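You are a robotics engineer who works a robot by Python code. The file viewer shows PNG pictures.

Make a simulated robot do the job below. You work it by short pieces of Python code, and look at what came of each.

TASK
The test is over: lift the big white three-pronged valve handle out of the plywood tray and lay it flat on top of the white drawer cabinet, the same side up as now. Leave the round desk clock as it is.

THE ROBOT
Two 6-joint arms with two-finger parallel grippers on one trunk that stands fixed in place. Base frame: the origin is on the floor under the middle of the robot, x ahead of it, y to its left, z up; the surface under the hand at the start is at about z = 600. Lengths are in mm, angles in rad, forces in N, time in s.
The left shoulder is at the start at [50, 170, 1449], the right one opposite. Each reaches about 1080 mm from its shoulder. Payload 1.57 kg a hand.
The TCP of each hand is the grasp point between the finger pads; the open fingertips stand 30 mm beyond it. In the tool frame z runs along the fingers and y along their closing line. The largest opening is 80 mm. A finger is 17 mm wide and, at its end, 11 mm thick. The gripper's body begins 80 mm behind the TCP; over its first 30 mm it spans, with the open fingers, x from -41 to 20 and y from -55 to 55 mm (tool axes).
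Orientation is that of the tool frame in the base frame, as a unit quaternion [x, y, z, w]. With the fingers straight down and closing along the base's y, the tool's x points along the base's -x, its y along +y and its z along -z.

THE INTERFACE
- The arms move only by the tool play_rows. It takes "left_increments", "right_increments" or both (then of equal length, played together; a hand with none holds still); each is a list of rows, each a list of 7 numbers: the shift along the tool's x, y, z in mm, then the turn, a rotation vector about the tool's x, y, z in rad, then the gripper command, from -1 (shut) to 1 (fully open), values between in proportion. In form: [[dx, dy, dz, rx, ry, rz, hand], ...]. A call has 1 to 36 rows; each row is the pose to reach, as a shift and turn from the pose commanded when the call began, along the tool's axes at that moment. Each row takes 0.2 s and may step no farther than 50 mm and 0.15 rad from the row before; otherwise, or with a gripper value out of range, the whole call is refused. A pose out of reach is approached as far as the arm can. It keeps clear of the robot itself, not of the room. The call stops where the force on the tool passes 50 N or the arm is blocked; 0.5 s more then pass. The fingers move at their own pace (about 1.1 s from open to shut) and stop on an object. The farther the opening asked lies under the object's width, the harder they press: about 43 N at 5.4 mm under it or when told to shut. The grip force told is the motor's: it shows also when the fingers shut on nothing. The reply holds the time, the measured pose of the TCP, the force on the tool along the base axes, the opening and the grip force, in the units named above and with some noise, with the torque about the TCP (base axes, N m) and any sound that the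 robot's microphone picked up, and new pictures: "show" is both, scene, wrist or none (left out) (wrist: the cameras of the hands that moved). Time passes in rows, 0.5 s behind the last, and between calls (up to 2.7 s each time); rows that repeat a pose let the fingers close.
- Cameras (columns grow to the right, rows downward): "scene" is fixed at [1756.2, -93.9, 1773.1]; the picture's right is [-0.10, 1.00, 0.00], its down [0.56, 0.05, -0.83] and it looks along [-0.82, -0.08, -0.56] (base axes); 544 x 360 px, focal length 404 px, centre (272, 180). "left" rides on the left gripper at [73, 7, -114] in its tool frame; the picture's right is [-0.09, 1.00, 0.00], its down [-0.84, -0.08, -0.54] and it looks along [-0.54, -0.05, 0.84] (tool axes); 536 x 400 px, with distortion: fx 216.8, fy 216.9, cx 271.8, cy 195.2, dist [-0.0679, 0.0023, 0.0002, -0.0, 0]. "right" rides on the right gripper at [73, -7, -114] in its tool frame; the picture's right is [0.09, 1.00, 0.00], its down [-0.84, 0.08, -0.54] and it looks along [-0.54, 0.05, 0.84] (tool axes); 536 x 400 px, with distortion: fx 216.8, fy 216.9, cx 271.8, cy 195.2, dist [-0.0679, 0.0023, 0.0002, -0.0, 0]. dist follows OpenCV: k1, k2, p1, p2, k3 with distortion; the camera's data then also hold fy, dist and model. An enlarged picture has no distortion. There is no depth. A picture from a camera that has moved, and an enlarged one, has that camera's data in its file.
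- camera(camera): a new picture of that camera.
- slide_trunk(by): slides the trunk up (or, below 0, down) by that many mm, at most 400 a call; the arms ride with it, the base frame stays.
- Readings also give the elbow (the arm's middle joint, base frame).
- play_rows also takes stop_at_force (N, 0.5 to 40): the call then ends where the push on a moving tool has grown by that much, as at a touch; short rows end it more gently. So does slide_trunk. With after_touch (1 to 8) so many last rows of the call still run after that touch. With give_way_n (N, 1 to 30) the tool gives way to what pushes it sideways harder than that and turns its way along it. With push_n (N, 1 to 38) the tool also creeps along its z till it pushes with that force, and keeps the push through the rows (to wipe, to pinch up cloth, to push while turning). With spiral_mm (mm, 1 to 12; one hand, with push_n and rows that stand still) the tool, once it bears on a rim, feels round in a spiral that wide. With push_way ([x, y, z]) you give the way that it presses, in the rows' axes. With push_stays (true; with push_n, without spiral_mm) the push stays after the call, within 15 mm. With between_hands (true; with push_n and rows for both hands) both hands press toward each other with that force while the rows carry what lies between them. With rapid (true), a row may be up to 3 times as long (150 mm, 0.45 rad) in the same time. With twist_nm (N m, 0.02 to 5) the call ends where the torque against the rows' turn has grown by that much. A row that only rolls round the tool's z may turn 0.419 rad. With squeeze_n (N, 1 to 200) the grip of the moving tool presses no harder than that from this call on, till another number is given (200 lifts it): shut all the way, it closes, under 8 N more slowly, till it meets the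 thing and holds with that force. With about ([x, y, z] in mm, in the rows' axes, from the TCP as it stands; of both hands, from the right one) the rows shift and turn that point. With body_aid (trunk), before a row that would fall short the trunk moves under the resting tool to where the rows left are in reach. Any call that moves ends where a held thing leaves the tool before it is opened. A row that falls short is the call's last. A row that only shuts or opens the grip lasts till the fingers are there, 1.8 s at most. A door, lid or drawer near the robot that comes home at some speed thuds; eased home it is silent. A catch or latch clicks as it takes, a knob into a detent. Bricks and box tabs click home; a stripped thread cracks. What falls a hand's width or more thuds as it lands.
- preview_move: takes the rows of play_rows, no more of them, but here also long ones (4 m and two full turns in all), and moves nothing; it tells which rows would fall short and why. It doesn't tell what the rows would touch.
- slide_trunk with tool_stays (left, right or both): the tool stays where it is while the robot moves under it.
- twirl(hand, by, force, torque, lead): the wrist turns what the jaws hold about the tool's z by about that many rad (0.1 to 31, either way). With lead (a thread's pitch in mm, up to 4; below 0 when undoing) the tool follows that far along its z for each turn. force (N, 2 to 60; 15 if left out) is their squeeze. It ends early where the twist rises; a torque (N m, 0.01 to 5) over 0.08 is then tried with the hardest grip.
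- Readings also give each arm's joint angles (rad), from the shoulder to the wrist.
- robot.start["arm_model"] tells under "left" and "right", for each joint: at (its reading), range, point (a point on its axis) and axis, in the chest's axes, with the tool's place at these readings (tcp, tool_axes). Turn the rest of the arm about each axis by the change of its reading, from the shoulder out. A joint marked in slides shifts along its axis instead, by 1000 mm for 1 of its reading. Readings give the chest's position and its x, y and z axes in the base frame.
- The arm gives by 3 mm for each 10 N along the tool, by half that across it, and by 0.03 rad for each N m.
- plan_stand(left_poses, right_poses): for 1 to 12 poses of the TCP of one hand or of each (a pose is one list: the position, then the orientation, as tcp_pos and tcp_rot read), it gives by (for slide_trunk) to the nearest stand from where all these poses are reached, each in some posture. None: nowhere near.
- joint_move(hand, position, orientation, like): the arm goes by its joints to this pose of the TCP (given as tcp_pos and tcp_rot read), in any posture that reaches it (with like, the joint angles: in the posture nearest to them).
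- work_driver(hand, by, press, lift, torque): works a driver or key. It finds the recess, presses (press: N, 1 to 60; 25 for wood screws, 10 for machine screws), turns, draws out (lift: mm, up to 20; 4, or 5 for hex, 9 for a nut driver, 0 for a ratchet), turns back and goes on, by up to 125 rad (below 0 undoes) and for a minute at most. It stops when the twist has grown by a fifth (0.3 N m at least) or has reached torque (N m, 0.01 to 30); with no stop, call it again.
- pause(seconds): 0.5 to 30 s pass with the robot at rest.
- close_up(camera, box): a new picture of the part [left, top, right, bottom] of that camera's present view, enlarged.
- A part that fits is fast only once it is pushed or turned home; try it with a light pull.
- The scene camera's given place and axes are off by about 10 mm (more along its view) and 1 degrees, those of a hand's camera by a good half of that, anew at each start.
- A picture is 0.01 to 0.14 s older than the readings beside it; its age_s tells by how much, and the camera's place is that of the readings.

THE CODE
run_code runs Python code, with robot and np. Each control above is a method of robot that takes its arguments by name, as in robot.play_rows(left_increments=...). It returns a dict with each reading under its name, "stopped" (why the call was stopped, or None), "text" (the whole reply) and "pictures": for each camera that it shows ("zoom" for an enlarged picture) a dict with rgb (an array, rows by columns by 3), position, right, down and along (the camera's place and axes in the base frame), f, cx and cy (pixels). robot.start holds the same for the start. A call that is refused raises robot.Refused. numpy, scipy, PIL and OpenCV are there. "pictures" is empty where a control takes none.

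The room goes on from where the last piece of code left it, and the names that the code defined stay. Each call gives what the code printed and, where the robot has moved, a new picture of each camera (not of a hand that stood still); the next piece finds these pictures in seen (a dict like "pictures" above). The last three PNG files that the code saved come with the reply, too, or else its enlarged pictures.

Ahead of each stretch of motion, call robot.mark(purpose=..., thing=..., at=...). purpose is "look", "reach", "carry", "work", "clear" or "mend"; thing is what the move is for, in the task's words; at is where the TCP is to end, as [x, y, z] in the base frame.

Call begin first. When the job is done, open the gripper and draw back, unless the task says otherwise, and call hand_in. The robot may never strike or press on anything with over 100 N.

Request:
begin()

```text
The code runs in /workdir/runs/start0.
t: 0.0
left_tcp_pos: [793.4, 169.0, 1227.1]
left_tcp_rot: [0.0, 1.0, 0.0, -0.001]
left_contact_force: [0.4, -0.1, 0.7]
left_wrist_torque: [0.04, 0.0, 0.02]
left_opening: 80.0
left_finger_force: 0.0
left_joint angles: [0.0, 0.0, 0.154, 0.188, 0.0, -1.571, 0.0]
left_elbow: [694.4, 168.6, 1451.4]
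right_tcp_pos: [205.7, -637.0, 1226.8]
right_tcp_rot: [0.0, 1.0, 0.0, -0.001]
right_contact_force: [-0.5, -0.4, 0.8]
right_wrist_torque: [0.02, 0.01, 0.03]
right_opening: 80.1
right_finger_force: 0.1
right_joint angles: [1.25, 0.0, 0.054, 0.037, 0.0, -1.571, -1.25]
right_elbow: [172.4, -541.4, 1449.9]
trunk travel left (down, up): [-954.0, 16.0]
chest position: [-0.2, -1.1, 1448.4]
chest axes: [[1.0, 0.0002, -0.0002], [-0.0002, 1.0, 0.0006], [0.0002, -0.0006, 1.0]]
at 0 s; pictures: scene, right, left
```

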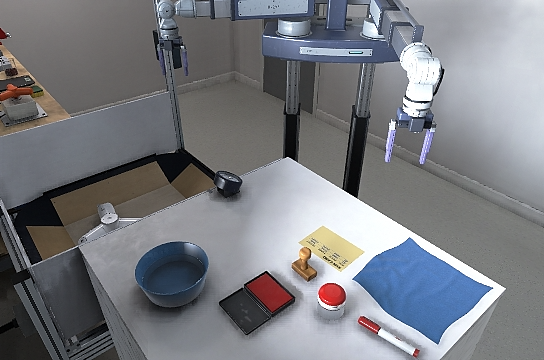

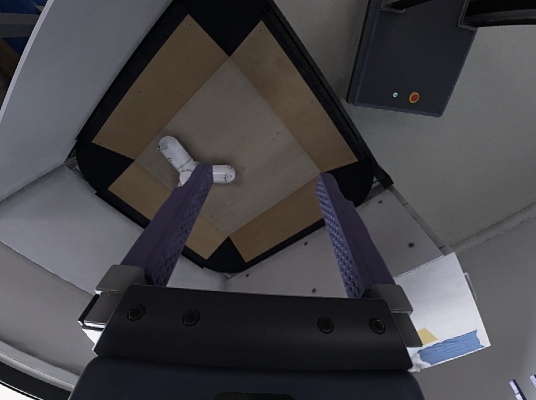

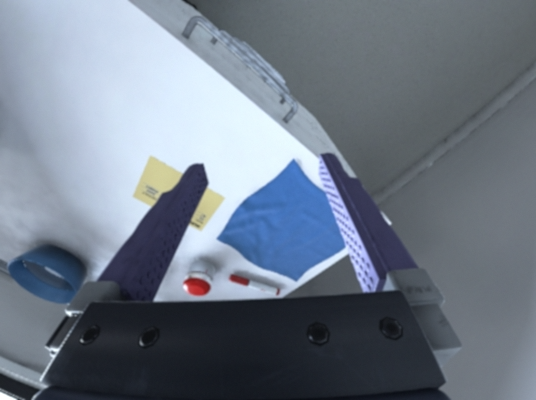

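```python
from PIL import Image
import json
s=robot.start
print(s.keys())
for k,v in s['pictures'].items():
    print(k,{a:(b if a!='rgb' else b.shape) for a,b in v.items()})
print(s['arm_model'])
def save(p,n,scale=1):
    im=Image.fromarray(p['rgb'])
    if scale!=1: im=im.resize((im.width*scale,im.height*scale),Image.LANCZOS)
    im.save(n)
r=robot.close_up(camera='scene',box=[0,130,272,310]); z1=r['pictures']['zoom']; save(z1,'a.png')
print({a:(b if a!='rgb' else b.shape) for a,b in z1.items()})
r=robot.close_up(camera='right',box=[130,110,264,210]); z2=r['pictures']['zoom']; save(z2,'b.png')
print({a:(b if a!='rgb' else b.shape) for a,b in z2.items()})
save(s['pictures']['scene'],'c.png',3)
```

```text
dict_keys(['stopped', 'text', 't', 'left_tcp_pos', 'left_tcp_rot', 'left_contact_force', 'left_wrist_torque', 'left_opening', 'left_finger_force', 'left_joint angles', 'left_elbow', 'right_tcp_pos', 'right_tcp_rot', 'right_contact_force', 'right_wrist_torque', 'right_opening', 'right_finger_force', 'right_joint angles', 'right_elbow', 'trunk travel left (down, up)', 'chest position', 'chest axes', 'pictures', 'arm_model'])
scene {'position': array([1756.2,  -93.9, 1773.1]), 'right': array([-0.0979,  0.9952,  0.    ]), 'down': array([ 0.5575,  0.0548, -0.8284]), 'along': array([-0.8244, -0.0811, -0.5601]), 'f': 404.0, 'cx': 272.0, 'cy': 180.0, 'age_s': 0.115, 'rgb': (360, 544, 3)}
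right {'position': array([ 133.1, -643.9, 1341.4]), 'right': array([-0.0929,  0.9956,  0.001 ]), 'down': array([0.8365, 0.0775, 0.5423]), 'along': array([ 0.54  ,  0.0512, -0.8402]), 'f': 216.8, 'cx': 271.8, 'cy': 195.2, 'fy': 216.9, 'dist': array([-0.0679,  0.0023,  0.0002, -0.    ,  0.    ]), 'model': 'radial', 'age_s': 0.034, 'rgb': (400, 536, 3)}
left {'position': array([ 718.3,  176.9, 1342.5]), 'right': array([ 9.170e-02,  9.958e-01, -8.000e-04]), 'down': array([ 0.837 , -0.0766,  0.5419]), 'along': array([ 0.5396, -0.0504, -0.8404]), 'f': 216.8, 'cx': 271.8, 'cy': 195.2, 'fy': 216.9, 'dist': array([-0.0679,  0.0023,  0.0002, -0.    ,  0.    ]), 'model': 'radial', 'age_s': 0.04, 'rgb': (400, 536, 3)}
{'left': {'at': [0.0, 0.0, 0.15394, 0.1885, 0.0, -1.5708, 0.0], 'range': [[-1.8675, 1.8675], [0.0, 0.0], [0.0, 0.24435], [0.0, 0.24435], [-2.86234, 2.86234], [-2.00713, 2.00713], [-3.00197, 3.00197]], 'point': [[49.8, 170.9, -109.4], [49.7, 170.9, 0.6], [483.8, 170.9, 0.7], [692.3, 170.9, 0.7], [692.3, 170.9, 0.7], [792.3, 170.9, 0.7], [792.3, 170.9, -64.3]], 'axis': [[-0.0002, 0.0006, 1.0], [0.0, 0.0, 0.0], [1.0, 0.0, 0.0002], [1.0, 0.0, 0.0002], [-1.0, 0.0, -0.0002], [0.0, -1.0, 0.0006], [-0.0001, 0.0006, 1.0]], 'slides': [False, False, True, True, False, False, False], 'tcp': [792.3, 170.8, -219.3], 'tool_axes': [[-1.0, 0.0, -0.0001], [0.0, 1.0, -0.0006], [0.0001, -0.0006, -1.0]]}, 'right': {'at': [1.25, 0.0, 0.05463, 0.03683, 0.0, -1.5708, -1.25], 'range': [[-1.8675, 1.8675], [0.0, 0.0], [0.0, 0.24435], [0.0, 0.24435], [-2.86234, 2.86234], [-2.00713, 2.00713], [-3.00197, 3.00197]], 'point': [[49.8, -169.1, -109.2], [49.7, -169.1, 0.8], [155.3, -486.6, 1.0], [173.2, -540.5, 1.1], [173.2, -540.5, 1.1], [204.7, -635.4, 1.1], [204.7, -635.4, -63.9]], 'axis': [[0.0002,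 -0.0006, -1.0], [0.0, 0.0, 0.0], [0.3154, -0.949, 0.0007], [0.3154, -0.949, 0.0007], [0.3154, -0.949, 0.0007], [-0.949, -0.3154, 0.0001], [0.0001, -0.0006, -1.0]], 'slides': [False, False, True, True, False, False, False], 'tcp': [204.7, -635.5, -218.9], 'tool_axes': [[-1.0, 0.0, -0.0001], [0.0, 1.0, -0.0006], [0.0001, -0.0006, -1.0]]}}
{'position': array([1756.2,  -93.9, 1773.1]), 'right': array([-0.0979,  0.9952,  0.    ]), 'down': array([ 0.5575,  0.0548, -0.8284]), 'along': array([-0.8244, -0.0811, -0.5601]), 'f': 808.0, 'cx': 544.0, 'cy': 100.0, 'age_s': 0.115, 'rgb': (360, 544, 3)}
{'position': array([ 133.1, -643.9, 1341.4]), 'right': array([-0.0929,  0.9956,  0.001 ]), 'down': array([0.8365, 0.0775, 0.5423]), 'along': array([ 0.54  ,  0.0512, -0.8402]), 'f': 823.3, 'cx': 564.0, 'cy': 337.7, 'age_s': 0.034, 'rgb': (396, 536, 3)}
at 0 s; pictures: a.png, b.png, c.png
```

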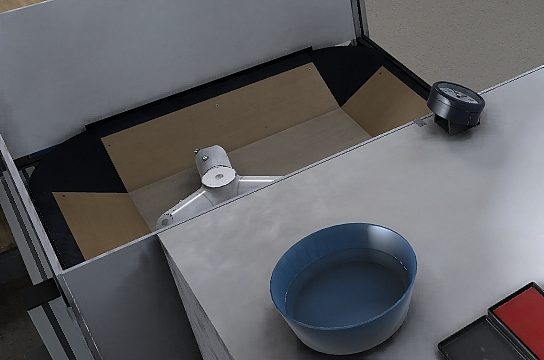

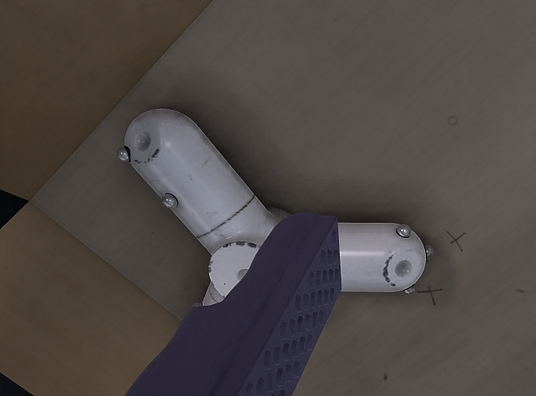

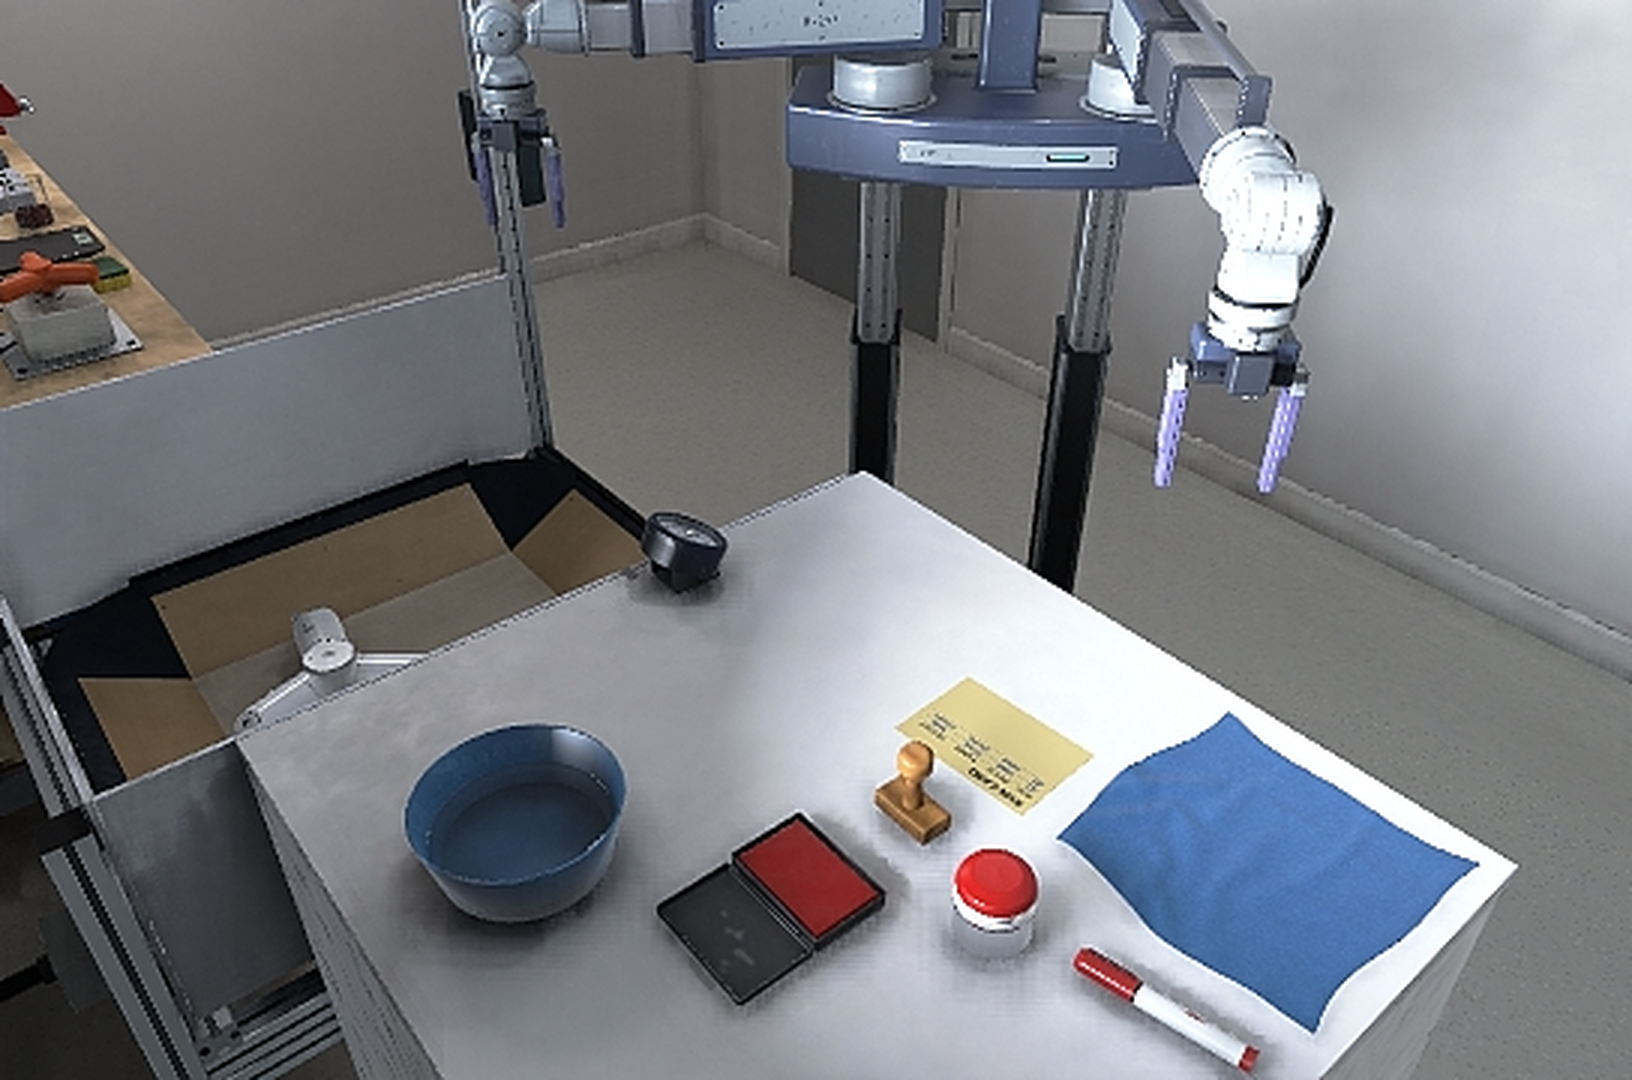

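```python
import cv2
from scipy.spatial.transform import Rotation as R
P0=s['pictures']
def ray(p,u,v):
    if 'dist' in p and p.get('dist') is not None:
        K=np.array([[p['f'],0,p['cx']],[0,p.get('fy',p['f']),p['cy']],[0,0,1]])
        xd=(u-p['cx'])/p['f']; yd=(v-p['cy'])/p.get('fy',p['f'])
        k1,k2=p['dist'][:2]; x,y=xd,yd
        for i in range(200):
            r2=x*x+y*y; f=1+k1*r2+k2*r2*r2; x=xd/f; y=yd/f
    else:
        x=(u-p['cx'])/p['f']; y=(v-p['cy'])/p['f']
    d=np.array(p['along'])+x*np.array(p['right'])+y*np.array(p['down'])
    return np.array(p['position']),d/np.linalg.norm(d)
def onz(p,u,v,z):
    o,d=ray(p,u,v); return o+d*(z-o[2])/d[2]
def tri(*obs):
    A=np.zeros((3,3));b=np.zeros(3);rs=[]
    for p,u,v in obs:
        o,d=ray(p,u,v); M=np.eye(3)-np.outer(d,d); A+=M;b+=M@o; rs.append((o,M))
    X=np.linalg.solve(A,b); return X.round(1),[round(float(np.linalg.norm(M@(X-o))),1) for o,M in rs]
def proj(p,X):
    d=np.array(X,float)-p['position']; z=d@p['along']; x=d@p['right']/z; y=d@p['down']/z
    if p.get('dist') is not None:
        k1,k2=p['dist'][:2]; r2=x*x+y*y; f=1+k1*r2+k2*r2*r2; x*=f;y*=f
    return np.array([p['cx']+p['f']*x,p['cy']+p.get('fy',p['f'])*y])
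save(P0['right'],'a.png',3); save(P0['left'],'b.png',3)
r=robot.close_up(camera='scene',box=[65,190,155,250]); z3=r['pictures']['zoom']; save(z3,'c.png',2)
```

```text
at 0 s; pictures: a.png, b.png, c.png
```

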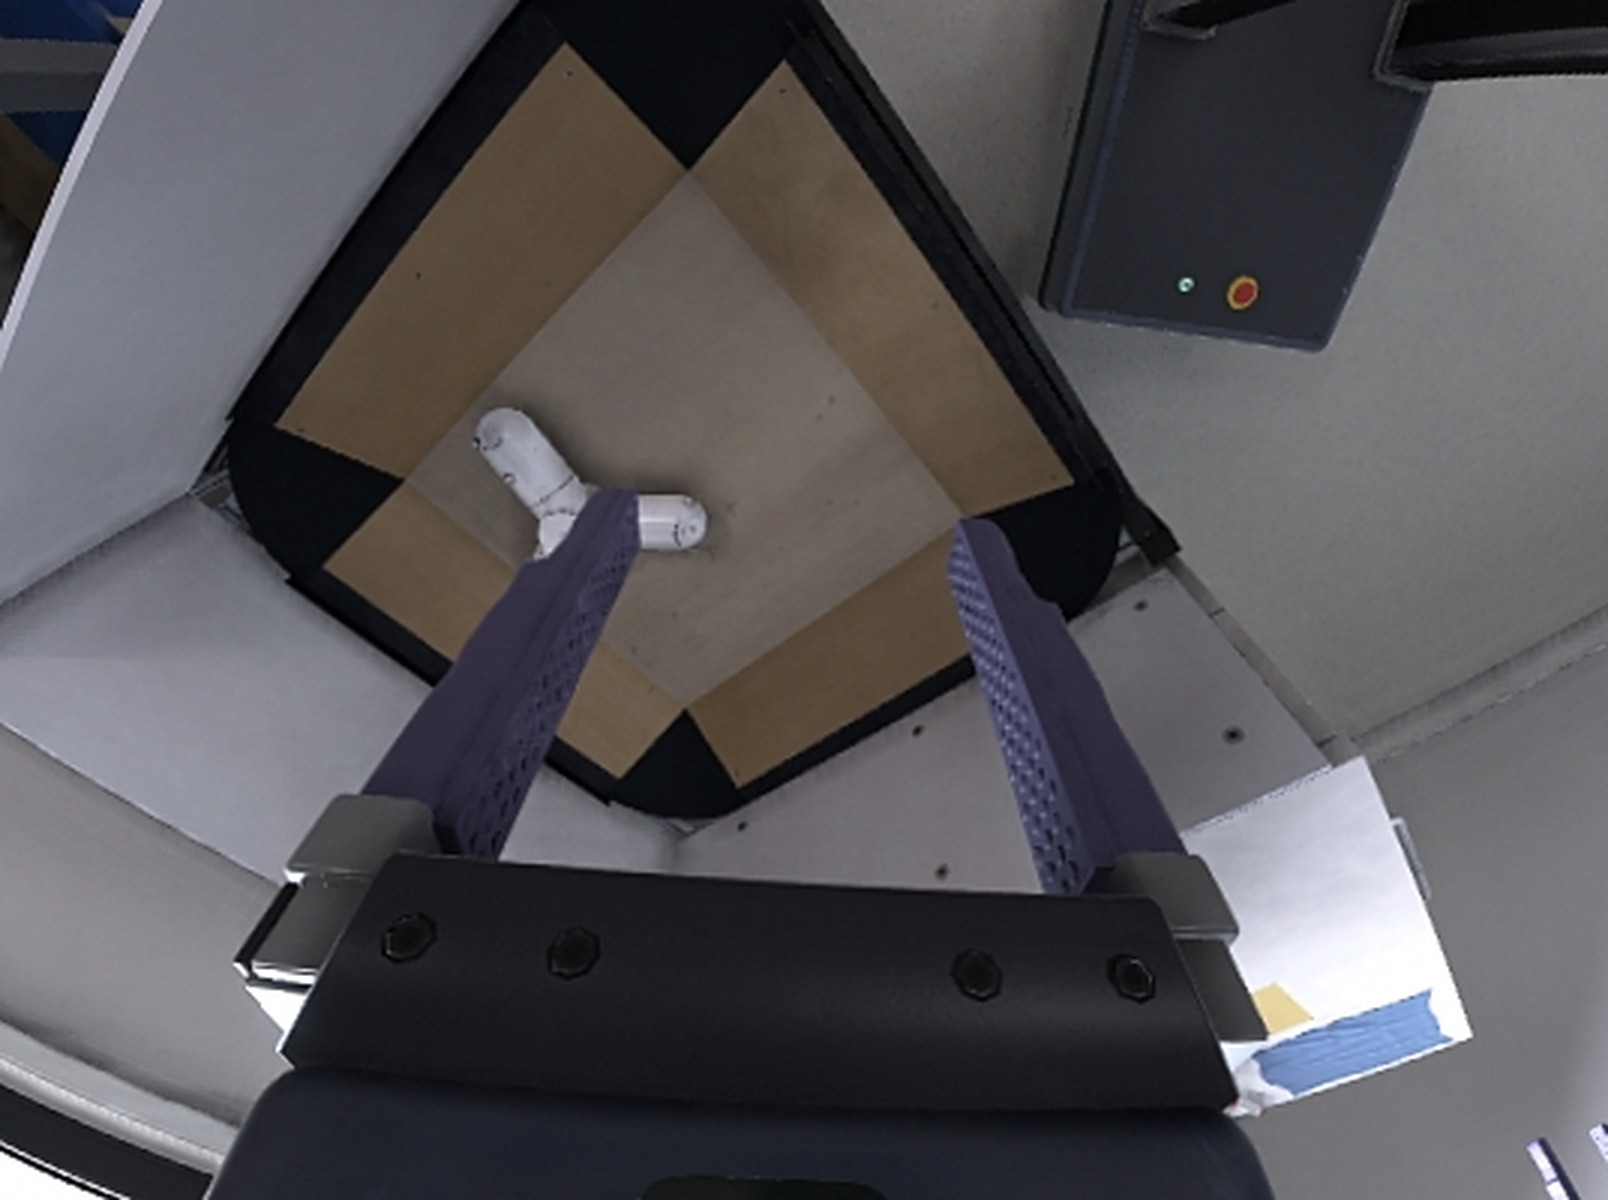

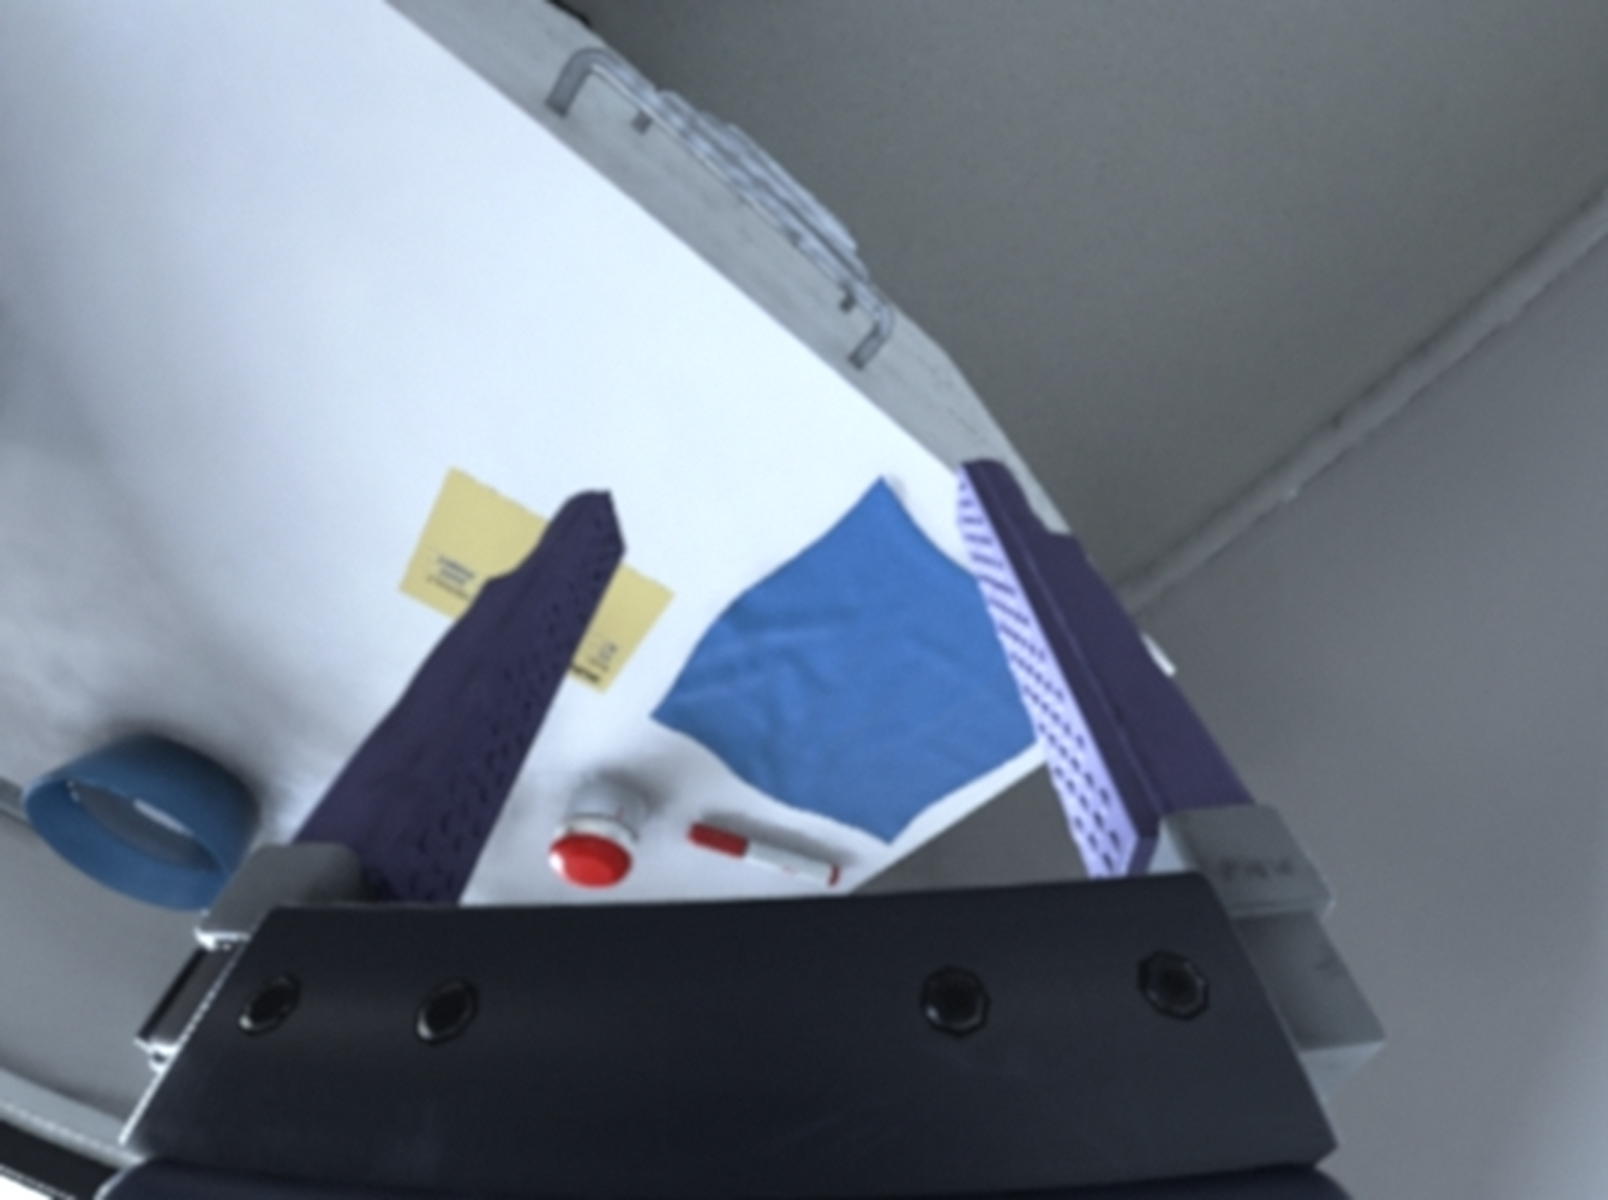

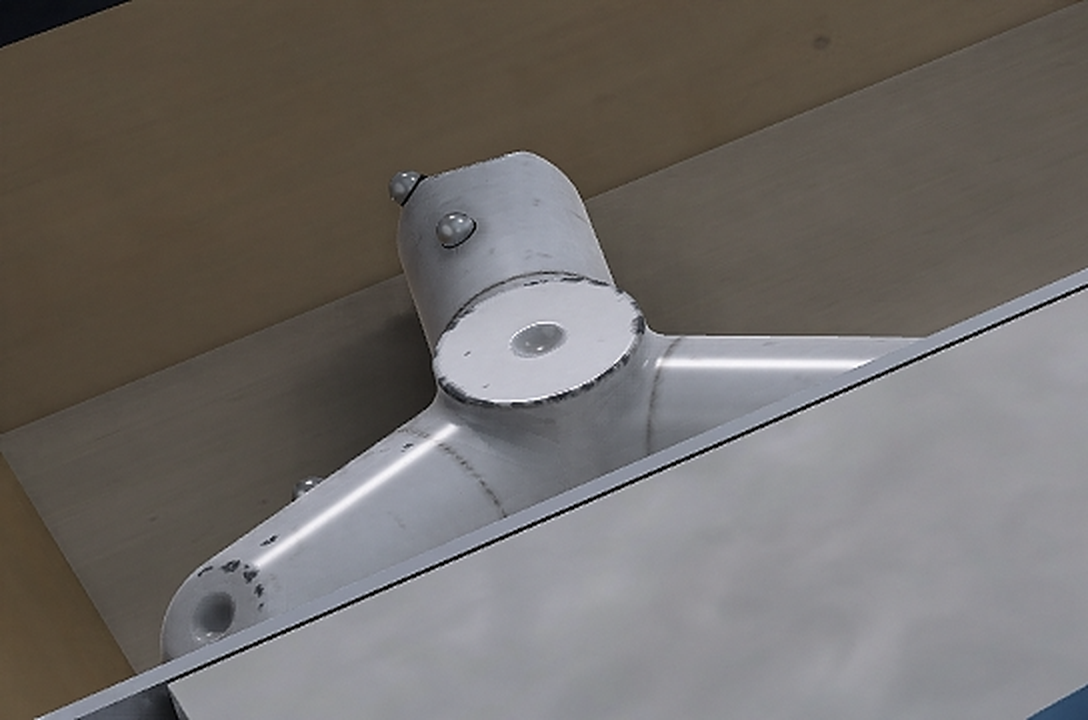

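```python
S,Rr,L=P0['scene'],P0['right'],P0['left']
def t3(p,a,q,b): return tri((p,a[0]/3,a[1]/3),(q,b[0]/3,b[1]/3))
for n,a,b in [('floorA',(512,553),(689,168)),('floorB',(192,678),(403,480)),('pl1',(470,484),(567,43)),('pl2',(151,597),(275,426)),('pl3',(574,490),(786,60)),('pl4',(79,678),(324,568)),('cab1',(862,471),(1364,757)),('cab2',(1517,866),(1472,1037))]:
    print(n,t3(S,a,Rr,b))
for n,a,b in [('cl1',(1229,712),(882,477)),('cl2',(1057,837),(651,716)),('cl3',(1316,1033),(889,843)),('p1',(968,678),(452,467)),('p2',(895,727),(399,589)),('p3',(1093,757),(674,594)),('p4',(1024,814),(604,694))]:
    print(n,t3(S,a,L,b))
print('m1',tri((z3,403/2,186/2),(z2,123,154)))
print('m2',tri((z3,455/2,229/2),(z2,169,201)))
print('hub',tri((z3,538/2,339/2),(z2,245,275)))
```

```text
floorA (array([ 135.9, -766.6,  611.8]), [1.1, 1.1])
floorB (array([  496.6, -1130.5,   610.6]), [4.9, 4.9])
pl1 (array([  51.7, -854.1,  691.1]), [2.0, 2.0])
pl2 (array([  406.9, -1220. ,   683. ]), [7.3, 7.3])
pl3 (array([  50.3, -675. ,  689.4]), [0.1, 0.1])
pl4 (array([  590.7, -1218.8,   681.8]), [6.3, 6.3])
cab1 (array([ 472.4, -165.8, 1004.3]), [3.5, 3.5])
cab2 (array([1041. ,  403.4, 1003.7]), [3.0, 3.0])
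cl1 (array([ 869.3,  204.6, 1001.3]), [4.1, 4.1])
cl2 (array([1038.9,   33. , 1001.6]), [5.1, 5.1])
cl3 (array([1207.1,  201.7, 1000.7]), [6.9, 6.9])
p1 (array([ 839.6,  -38.5, 1000.6]), [4.5, 4.5])
p2 (array([ 916.3, -106.3, 1001. ]), [4.6, 4.6])
p3 (array([938. ,  71.6, 999.3]), [5.5, 5.5])
p4 (array([1015. ,    5.9, 1001.9]), [6.2, 6.2])
m1 (array([ 415.4, -996.8,  672.2]), [4.9, 4.9])
m2 (array([ 450.1, -959.1,  682.6]), [3.9, 3.9])
hub (array([ 513.6, -899.1,  688.7]), [3.0, 3.0])
at 0 s; pictures: none, as the robot has not moved
```

```python
r=robot.close_up(camera='right',box=[150,128,242,197]); z4=r['pictures']['zoom']; save(z4,'a.png',2)
r=robot.close_up(camera='scene',box=[130,0,460,218]); z5=r['pictures']['zoom']; save(z5,'b.png',3)
r=robot.close_up(camera='scene',box=[0,20,200,152]); z6=r['pictures']['zoom']; save(z6,'c.png',2)
for n,(u,v) in dict(c1=(862,471),c2=(1517,866),c3=(238,738),clock=(683,580),bowl=(520,870),stamp=(912,815),pad1=(800,820),pad2=(657,912),paper1=(968,678),paper2=(895,727)).items():
    print(n,onz(S,u/3,v/3,1001).round())
```

```text
c1 [ 462. -164. 1001.]
c2 [1035.  408. 1001.]
c3 [ 994. -701. 1001.]
clock [ 711. -342. 1001.]
bowl [1119. -398. 1001.]
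stamp [1028.  -83. 1001.]
pad1 [1043. -178. 1001.]
pad2 [1149. -279. 1001.]
paper1 [ 844.  -35. 1001.]
paper2 [ 920. -103. 1001.]
at 0 s; pictures: a.png, b.png, c.png
```

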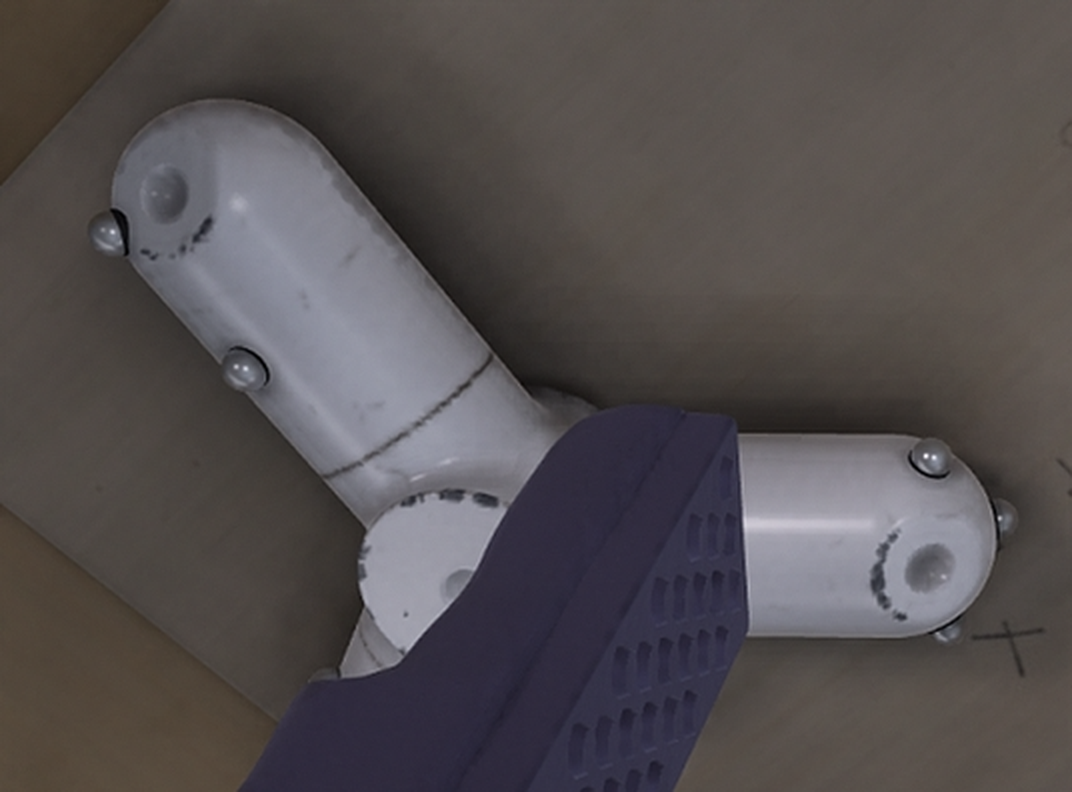

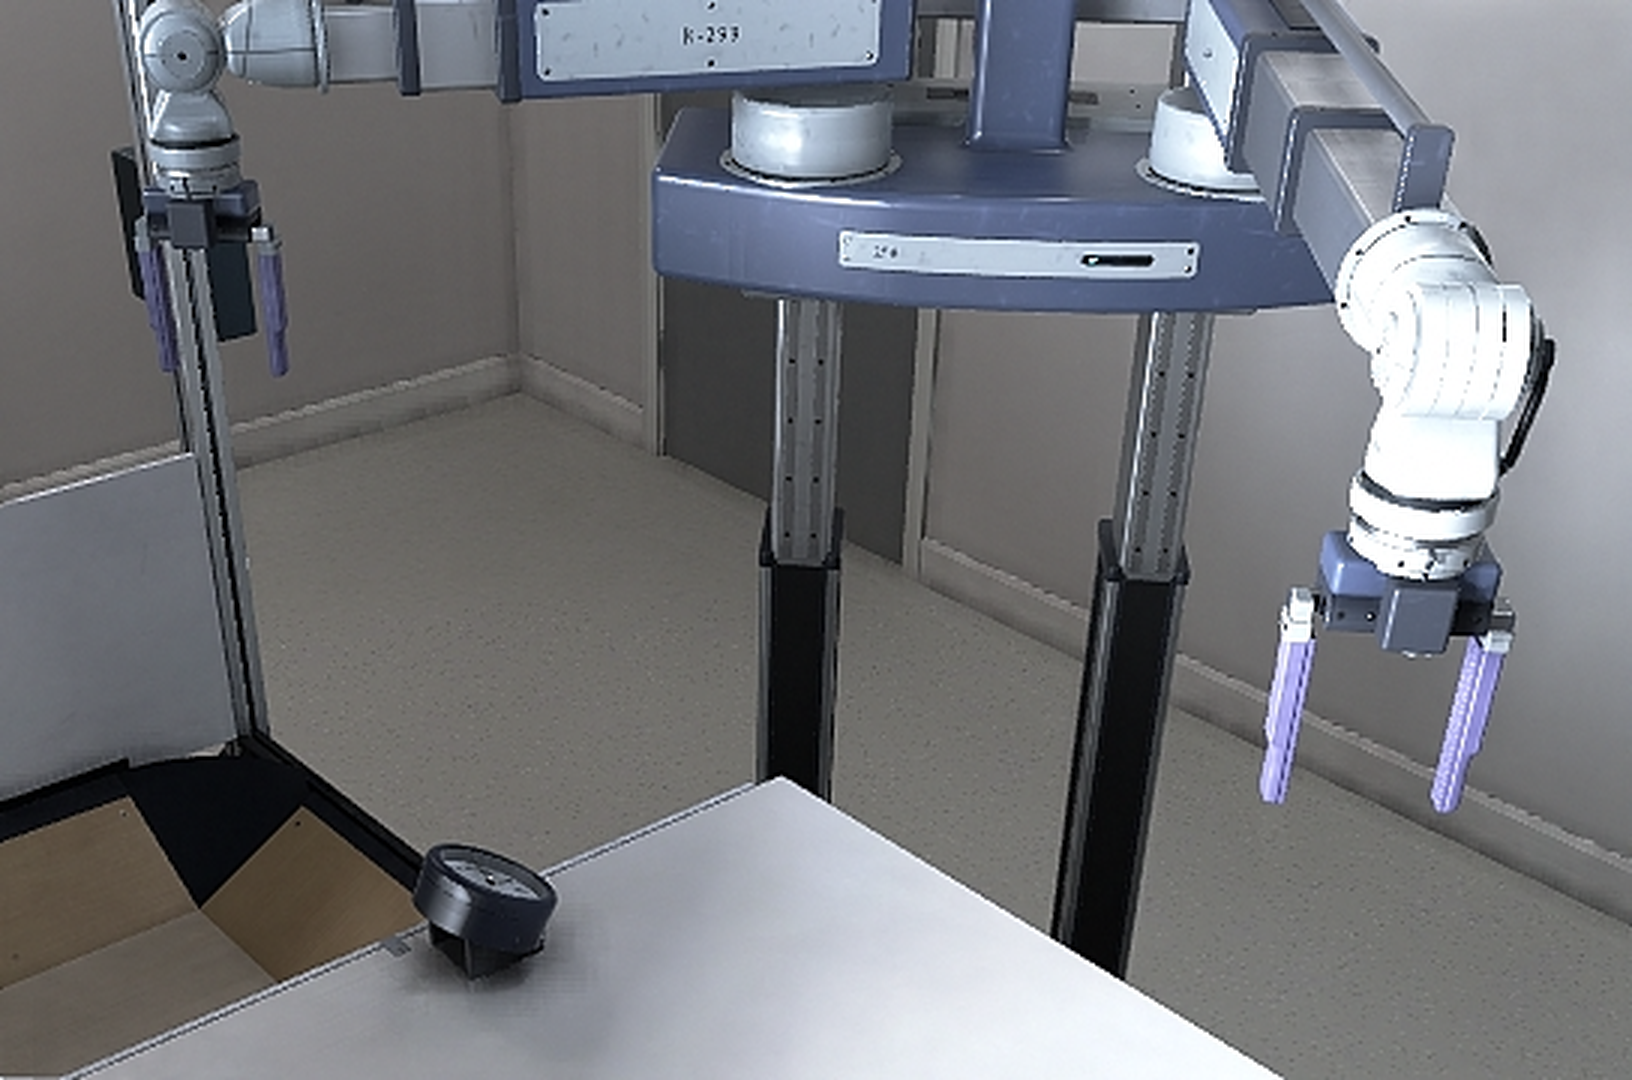

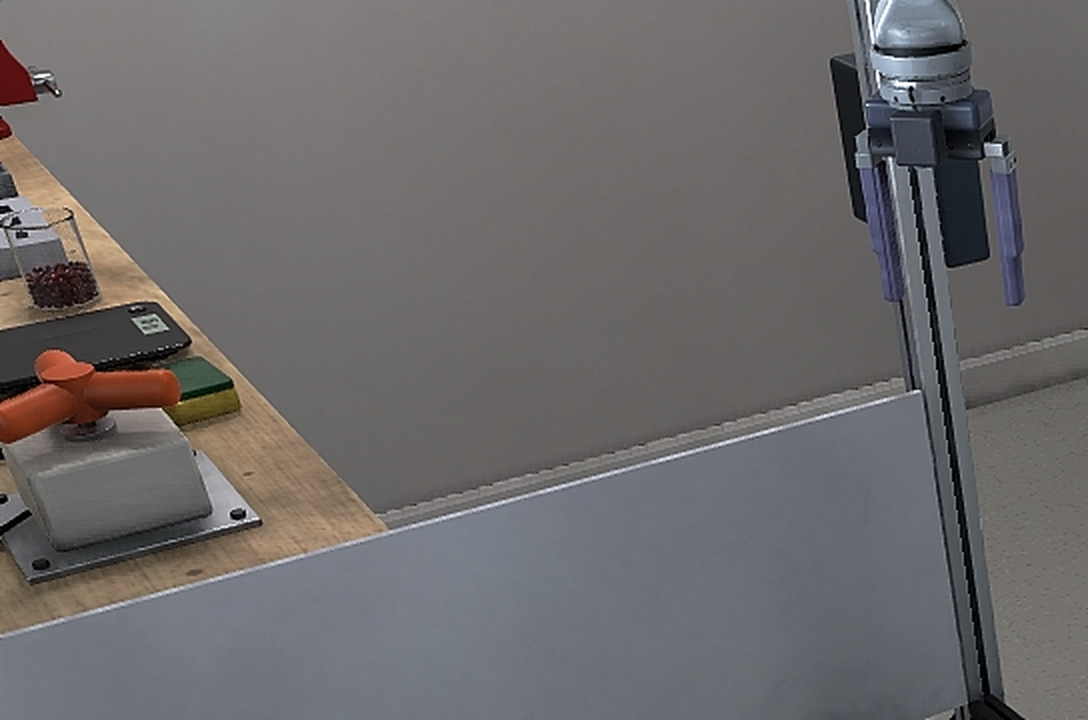

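```python
print('hub',tri((z3,538/2,339/2),(z4,463/2,590/2)))
print('m1',tri((z3,403/2,186/2),(z4,106/2,233/2)))
print('m2',tri((z3,455/2,229/2),(z4,243/2,371/2)))
print('speck',tri((z3,468/2,354/2),(z4,406/2,614/2)))
for z in (665,675,685):
    print(z,'A',onz(z4,164/2,193/2,z).round(),'B',onz(z4,929/2,569/2,z).round(),'hub',onz(z4,463/2,590/2,z).round(),'C(scene)',onz(z3,106,307,z).round(),'hub(scene)',onz(z3,269,169.5,z).round())
# prong edges -> tangent planes
def plane(p,a,b):
    o,d1=ray(p,*a);_,d2=ray(p,*b); n=np.cross(d1,d2); n/=np.linalg.norm(n); return o,n
def cyl(p,e1,e2,z,sc=2):
    e1=np.array(e1)/sc;e2=np.array(e2)/sc
    o,n1=plane(p,*e1);o,n2=plane(p,*e2)
    nm=n1+n2; nm/=np.linalg.norm(nm)
    d=np.cross(nm,[0,0,1]); d/=np.linalg.norm(d)
    mid=(e1.mean(0)+e2.mean(0))/2; X=onz(p,*mid,z)
    h=np.array([nm[0],nm[1],0]); X=X-h*((X-o)@nm)/(h@nm)
    return X.round(1),np.degrees(np.arctan2(d[1],d[0])).round(1),round(2*abs((X-o)@n1),1)
for z in (635,645,655):
    print('A',cyl(z4,[(530,395),(330,155)],[(360,520),(140,272)],z),'B',cyl(z4,[(745,433),(900,434)],[(750,637),(900,638)],z))
for z in (600,610):
    print([onz(Rr,u/3,v/3,z).round() for u,v in [(689,168),(403,480),(688,707),(962,517)]])
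```

```text
hub (array([ 514.2, -899.1,  689.3]), [2.6, 2.6])
m1 (array([ 415.6, -996.8,  672.4]), [4.7, 4.7])
m2 (array([ 450.4, -958.9,  682.8]), [4.0, 4.0])
speck (array([ 524.8, -918.6,  689.2]), [3.6, 3.6])
665 A [ 403. -976.  665.] B [ 506. -758.  665.] hub [ 527. -906.  665.] C(scene) [ 634. -967.  665.] hub(scene) [ 485. -920.  665.]
675 A [ 399. -972.  675.] B [ 500. -757.  675.] hub [ 521. -902.  675.] C(scene) [ 644. -959.  675.] hub(scene) [ 497. -913.  675.]
685 A [ 395. -967.  685.] B [ 495. -755.  685.] hub [ 516. -898.  685.] C(scene) [ 655. -951.  685.] hub(scene) [ 508. -905.  685.]
A (array([ 456.6, -944.7,  635. ]), np.float64(34.9), np.float64(65.5)) B (array([ 513.3, -797.4,  635. ]), np.float64(-85.1), np.float64(66.4))
A (array([ 452. , -940.4,  645. ]), np.float64(34.9), np.float64(64.6)) B (array([ 507.9, -795.3,  645. ]), np.float64(-85.1), np.float64(65.5))
A (array([ 447.4, -936.2,  655. ]), np.float64(34.9), np.float64(63.7)) B (array([ 502.6, -793.1,  655. ]), np.float64(-85.1), np.float64(64.5))
[array([ 136., -768.,  600.]), array([  500., -1132.,   600.]), array([ 851., -775.,  600.]), array([ 489., -422.,  600.])]
[array([ 136., -766.,  610.]), array([  495., -1125.,   610.]), array([ 841., -773.,  610.]), array([ 484., -425.,  610.])]
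at 0 s; pictures: none, as the robot has not moved
```

```python
def Rdown(yawdeg): # tool x direction = 180+yaw
    return R.from_euler('z',yawdeg,degrees=True)*R.from_quat([0,1,0,0])
cmd={'left':(np.array([793.0,169.5,1227.5]),Rdown(0)),'right':(np.array([205.5,-636.5,1227.5]),Rdown(0))}
def rowto(h,p,rot,g):
    p0,r0=cmd[h]
    return list(map(float,np.r_[r0.inv().apply(np.array(p,float)-p0),(r0.inv()*rot).as_rotvec(),g]))
for tgt in ([477,-928,1227],[477,-928,1200],[477,-928,1150],[477,-928,800]):
    print(tgt,robot.preview_move(right_increments=[rowto('right',tgt,Rdown(35),1)])['text'])
print(robot.preview_move(right_increments=[rowto('right',[477,-928,800],Rdown(35),1)],left_increments=[rowto('left',[643,319,800],Rdown(0),1)])['text'])
print(robot.plan_stand(right_poses=[[477,-928,640]+list(Rdown(35).as_quat())]))
# placing search
def segd(p,a,b):
    t=np.clip(((p-a)@(b-a))/((b-a)@(b-a)),0,1); return np.linalg.norm(p-(a+t[...,None]*(b-a)),axis=-1)
paper=np.array([[842,-37],[918,-105],[1015,6],[938,72.]])
pts=[paper[i]+(paper[(i+1)%4]-paper[i])*t for i in range(4) for t in np.linspace(0,1,8)]
for c,r_ in [((705,-345),52),((1100,-395),100),((1028,-83),40),((1043,-178),5),((1090,-225),10)]:
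    pts+=[np.array(c)+r_*np.array([np.cos(a),np.sin(a)]) for a in np.linspace(0,6.28,24)]
pts=np.array(pts); res=[]
for x in range(680,930,10):
  for y in range(-520,-60,10):
    for yaw in range(0,120,10):
        c=np.array([x,y],float); m=1e9
        for k in range(3):
            a=np.radians(180+yaw+120*k); e=c+130*np.array([np.cos(a),np.sin(a)])
            m=min(m,segd(pts,c,e).min()-36,(e[0]-e[1]-635)/1.414-33,(e[0]+e[1]-303)/1.414-33,(1695-e[0]+e[1])/1.414-33)
        res.append((round(m),x,y,yaw))
res.sort(reverse=True); print(res[:25])
```

```text
[477, -928, 1227] every row is in reach
[477, -928, 1200] right hand would fall short: row 1 (row 1: the arm can't take that pose from this posture; short by 362.0 mm and 0.559 rad; no clear posture reaches the last pose from here; with body_aid the robot looks for a place from which the rows are in reach)
[477, -928, 1150] right hand would fall short: row 1 (row 1: the arm can't take that pose from this posture; short by 395.0 mm and 0.593 rad; no clear posture reaches the last pose from here; with body_aid the robot looks for a place from which the rows are in reach)
[477, -928, 800] right hand would fall short: row 1 (row 1: the arm can't take that pose from this posture; short by 583.0 mm and 0.611 rad; no clear posture reaches the last pose from here; with body_aid the robot looks for a place from which the rows are in reach)
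left hand would fall short: row 1 (row 1: the arm can't take that pose from this posture; short by 476.0 mm and 0.0 rad; no clear posture reaches the last pose from here; with body_aid the robot looks for a place from which the rows are in reach)
right hand would fall short: row 1 (row 1: the arm can't take that pose from this posture; short by 583.0 mm and 0.611 rad; no clear posture reaches the last pose from here; with body_aid the robot looks for a place from which the rows are in reach)
{'stopped': None, 'text': 'by: None', 'by': None, 'pictures': {}}
[(55, 750, -140, 30), (52, 730, -130, 20), (52, 730, -140, 20), (51, 750, -150, 30), (50, 740, -120, 20), (49, 860, -290, 80), (48, 750, -130, 30), (48, 740, -130, 20), (48, 740, -140, 30), (47, 840, -250, 90), (47, 840, -260, 90), (47, 740, -140, 20), (46, 760, -120, 30), (46, 760, -130, 30), (46, 760, -140, 30), (46, 760, -150, 30), (46, 760, -160, 30), (45, 840, -270, 90), (45, 740, -150, 20), (45, 730, -150, 20), (45, 720, -140, 20), (44, 870, -290, 80), (44, 850, -270, 90), (44, 850, -280, 80), (44, 750, -100, 20)]
at 0 s; pictures: scene
```

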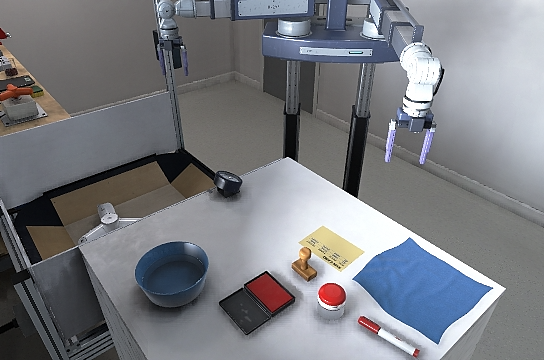

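```python
for z in (1227,1177,1127,1027,927,827,727,677,660,650,640,627):
    print(z,robot.plan_stand(right_poses=[[477,-928,z]+list(Rdown(35).as_quat())])['text'])
for dz in (-3,-6,-10,-15,-20,5,10):
    print(dz,robot.preview_move(right_increments=[rowto('right',[205.5,-636.5,1227.5+dz],Rdown(0),1)])['text'])
```

```text
1227 by: None
1177 by: None
1127 by: None
1027 by: None
927 by: None
827 by: None
727 by: None
677 by: None
660 by: None
650 by: None
640 by: None
627 by: None
-3 every row is in reach
-6 right hand would fall short: row 1 (row 1: the arm can't take that pose from this posture; short by 6.0 mm and 0.0 rad; no clear posture reaches the last pose from here; with body_aid the robot looks for a place from which the rows are in reach)
-10 right hand would fall short: row 1 (row 1: the arm can't take that pose from this posture; short by 10.0 mm and 0.0 rad; no clear posture reaches the last pose from here; with body_aid the robot looks for a place from which the rows are in reach)
-15 right hand would fall short: row 1 (row 1: the arm can't take that pose from this posture; short by 15.0 mm and 0.0 rad; no clear posture reaches the last pose from here; with body_aid the robot looks for a place from which the rows are in reach)
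-20 right hand would fall short: row 1 (row 1: the arm can't take that pose from this posture; short by 20.0 mm and 0.0 rad; no clear posture reaches the last pose from here; with body_aid the robot looks for a place from which the rows are in reach)
5 right hand would fall short: row 1 (row 1: the arm can't take that pose from this posture; short by 5.0 mm and 0.0 rad; no clear posture reaches the last pose from here; with body_aid the robot looks for a place from which the rows are in reach)
10 right hand would fall short: row 1 (row 1: the arm can't take that pose from this posture; short by 10.0 mm and 0.0 rad; no clear posture reaches the last pose from here; with body_aid the robot looks for a place from which the rows are in reach)
at 0 s; pictures: scene
```

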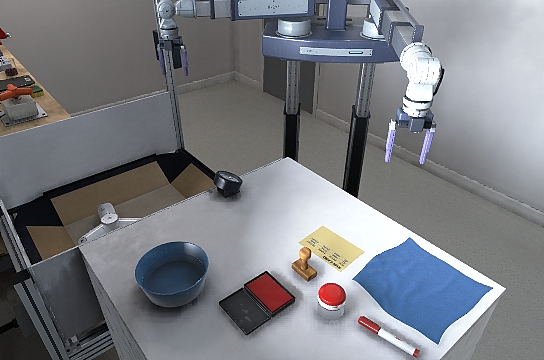

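```python
print('wall',onz(L,1130/3,610/3,0).round(),onz(L,1600/3,230/3,0).round())
def ease(n): return [(1-np.cos(np.pi*(i+1)/n))/2 for i in range(n)]
def path(h,p1,r1,n,g):
    p0,r0=cmd[h]; rv=(r0.inv()*r1).as_rotvec(); p1=np.array(p1,float)
    return [rowto(h,p0+(p1-p0)*t,r0*R.from_rotvec(rv*t),g) for t in ease(n)]
pr=np.array([479,-926,1227.5]); pl=np.array([650,312,1227.5])
rr=path('right',pr,Rdown(35),14,1); lr=path('left',pl,Rdown(0),14,1)
pv=robot.preview_move(right_increments=rr,left_increments=lr)['text']; print(pv)
if 'every row' in pv:
    robot.mark(purpose='reach',thing='white three-pronged valve handle',at=[479,-926,640])
    r=robot.play_rows(right_increments=rr,left_increments=lr,show='both'); print(r['text'])
    cmd['right']=(pr,Rdown(35)); cmd['left']=(pl,Rdown(0)); P1=r['pictures']
    save(P1['right'],'a.png',2)
```

```text
wall [1728.  891.    0.] [ 866. 1773.    0.]
every row is in reach
t: 3.2
left_tcp_pos: [651.8, 310.4, 1228.7]
left_tcp_rot: [0.0, 1.0, 0.0, -0.001]
left_contact_force: [-0.3, -1.0, -0.5]
left_wrist_torque: [-0.01, 0.01, 0.02]
left_opening: 80.0
left_finger_force: 0.0
left_joint angles: [0.232, 0.0, 0.093, 0.124, 0.0, -1.571, -0.232]
left_elbow: [552.8, 289.1, 1448.3]
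right_tcp_pos: [480.0, -925.6, 1226.4]
right_tcp_rot: [-0.301, 0.954, 0.001, -0.001]
right_contact_force: [0.3, 0.5, -0.1]
right_wrist_torque: [0.01, 0.0, 0.0]
right_opening: 80.1
right_finger_force: 0.0
right_joint angles: [1.054, 0.0, 0.237, 0.23, 0.0, -1.571, -1.667]
right_elbow: [431.0, -838.0, 1451.3]
left joints allow a turn about the tool's z of: [2.618, -3.142]
right joints allow a turn about the tool's z of: [4.538, -1.222]
trunk travel left (down, up): [-954.0, 16.0]
chest position: [0.1, -1.5, 1448.4]
chest axes: [[1.0, 0.0, -0.0004], [0.0, 1.0, 0.0009], [0.0004, -0.0009, 1.0]]
at 3 s; pictures: scene, right, left, a.png
```

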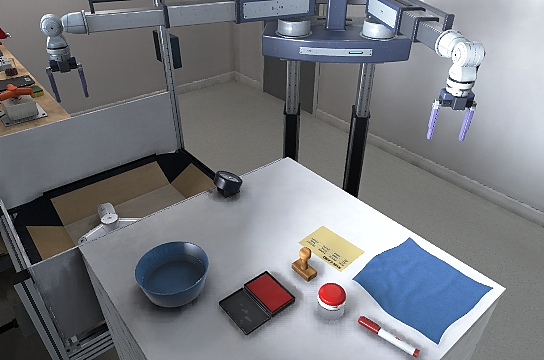

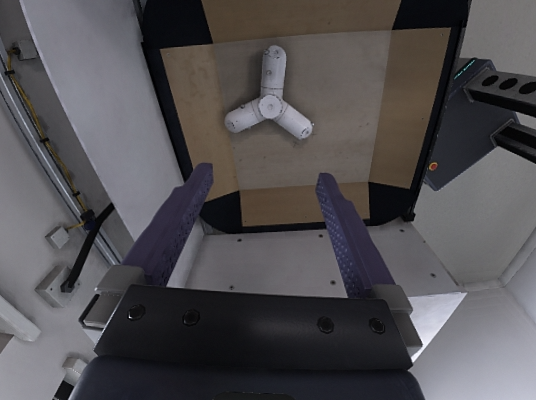

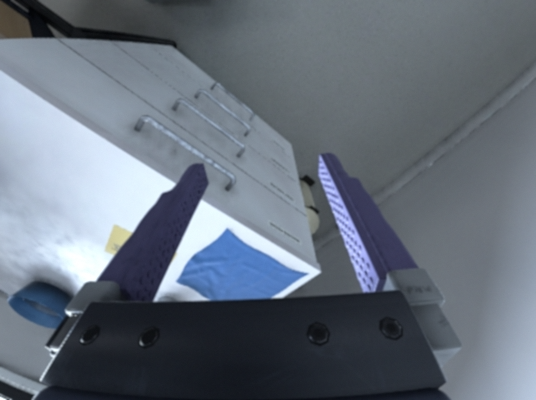

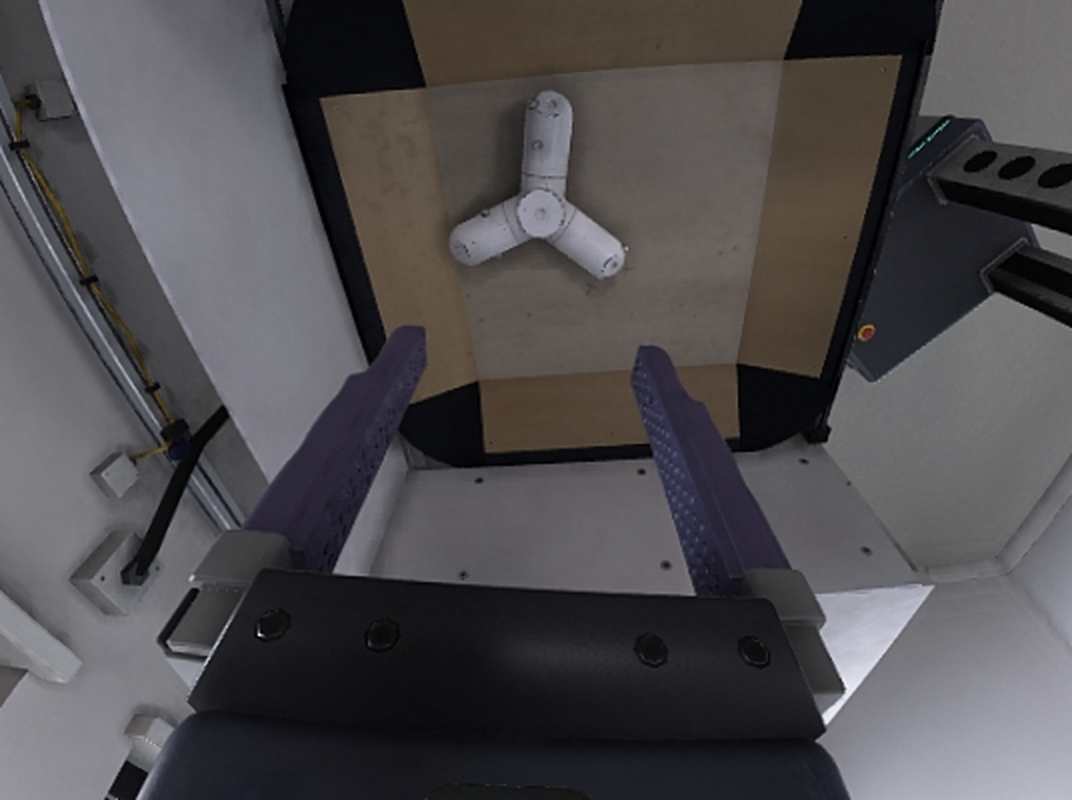

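```python
r=robot.close_up(camera='right',box=[195,35,345,147]); z7=r['pictures']['zoom']; save(z7,'a.png',2)
print({a:(b if a!='rgb' else b.shape) for a,b in z7.items()})
L1=P1['left']
print('drawer handle',tri((L,585/3,55/3),(L1,145,117)),tri((L,890/3,315/3),(L1,236,179)))
print('frame',tri((Rr,1178/3,550/3),(P1['right'],828/2,440/2)))
for a,b in [((403,480),(426,88)),((689,168),(783,60)),((688,707),(479,381)),((962,517),(737,364))]:
    print(tri((Rr,a[0]/3,a[1]/3),(P1['right'],b[0]/2,b[1]/2)))
print('frame edge',[onz(Rr,u/3,v/3,715).round() for u,v in [(820,0),(1030,310),(1178,550)]])
```

```text
{'position': array([ 424.9, -974. , 1341.3]), 'right': array([-6.478e-01,  7.618e-01,  3.000e-04]), 'down': array([0.6399, 0.544 , 0.5428]), 'along': array([ 0.4133,  0.3519, -0.8398]), 'f': 714.3, 'cx': 274.2, 'cy': 555.0, 'age_s': 0.016, 'rgb': (396, 536, 3)}
drawer handle (array([647.3,  60.4, 912.1]), [1.9, 1.9]) (array([798.5, 217.4, 917.5]), [2.3, 2.3])
frame (array([ 468.1, -176.1,  678.2]), [0.7, 0.7])
(array([  502.4, -1131.3,   598.2]), [2.3, 2.3])
(array([ 137.2, -766.8,  595.7]), [2.1, 2.1])
(array([ 860.4, -775.5,  591.6]), [1.2, 1.2])
(array([ 489.4, -421. ,  607.3]), [4.7, 4.7])
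frame edge [array([  12., -651.,  715.]), array([ 219., -438.,  715.]), array([ 450., -202.,  715.])]
at 3 s; pictures: a.png
```

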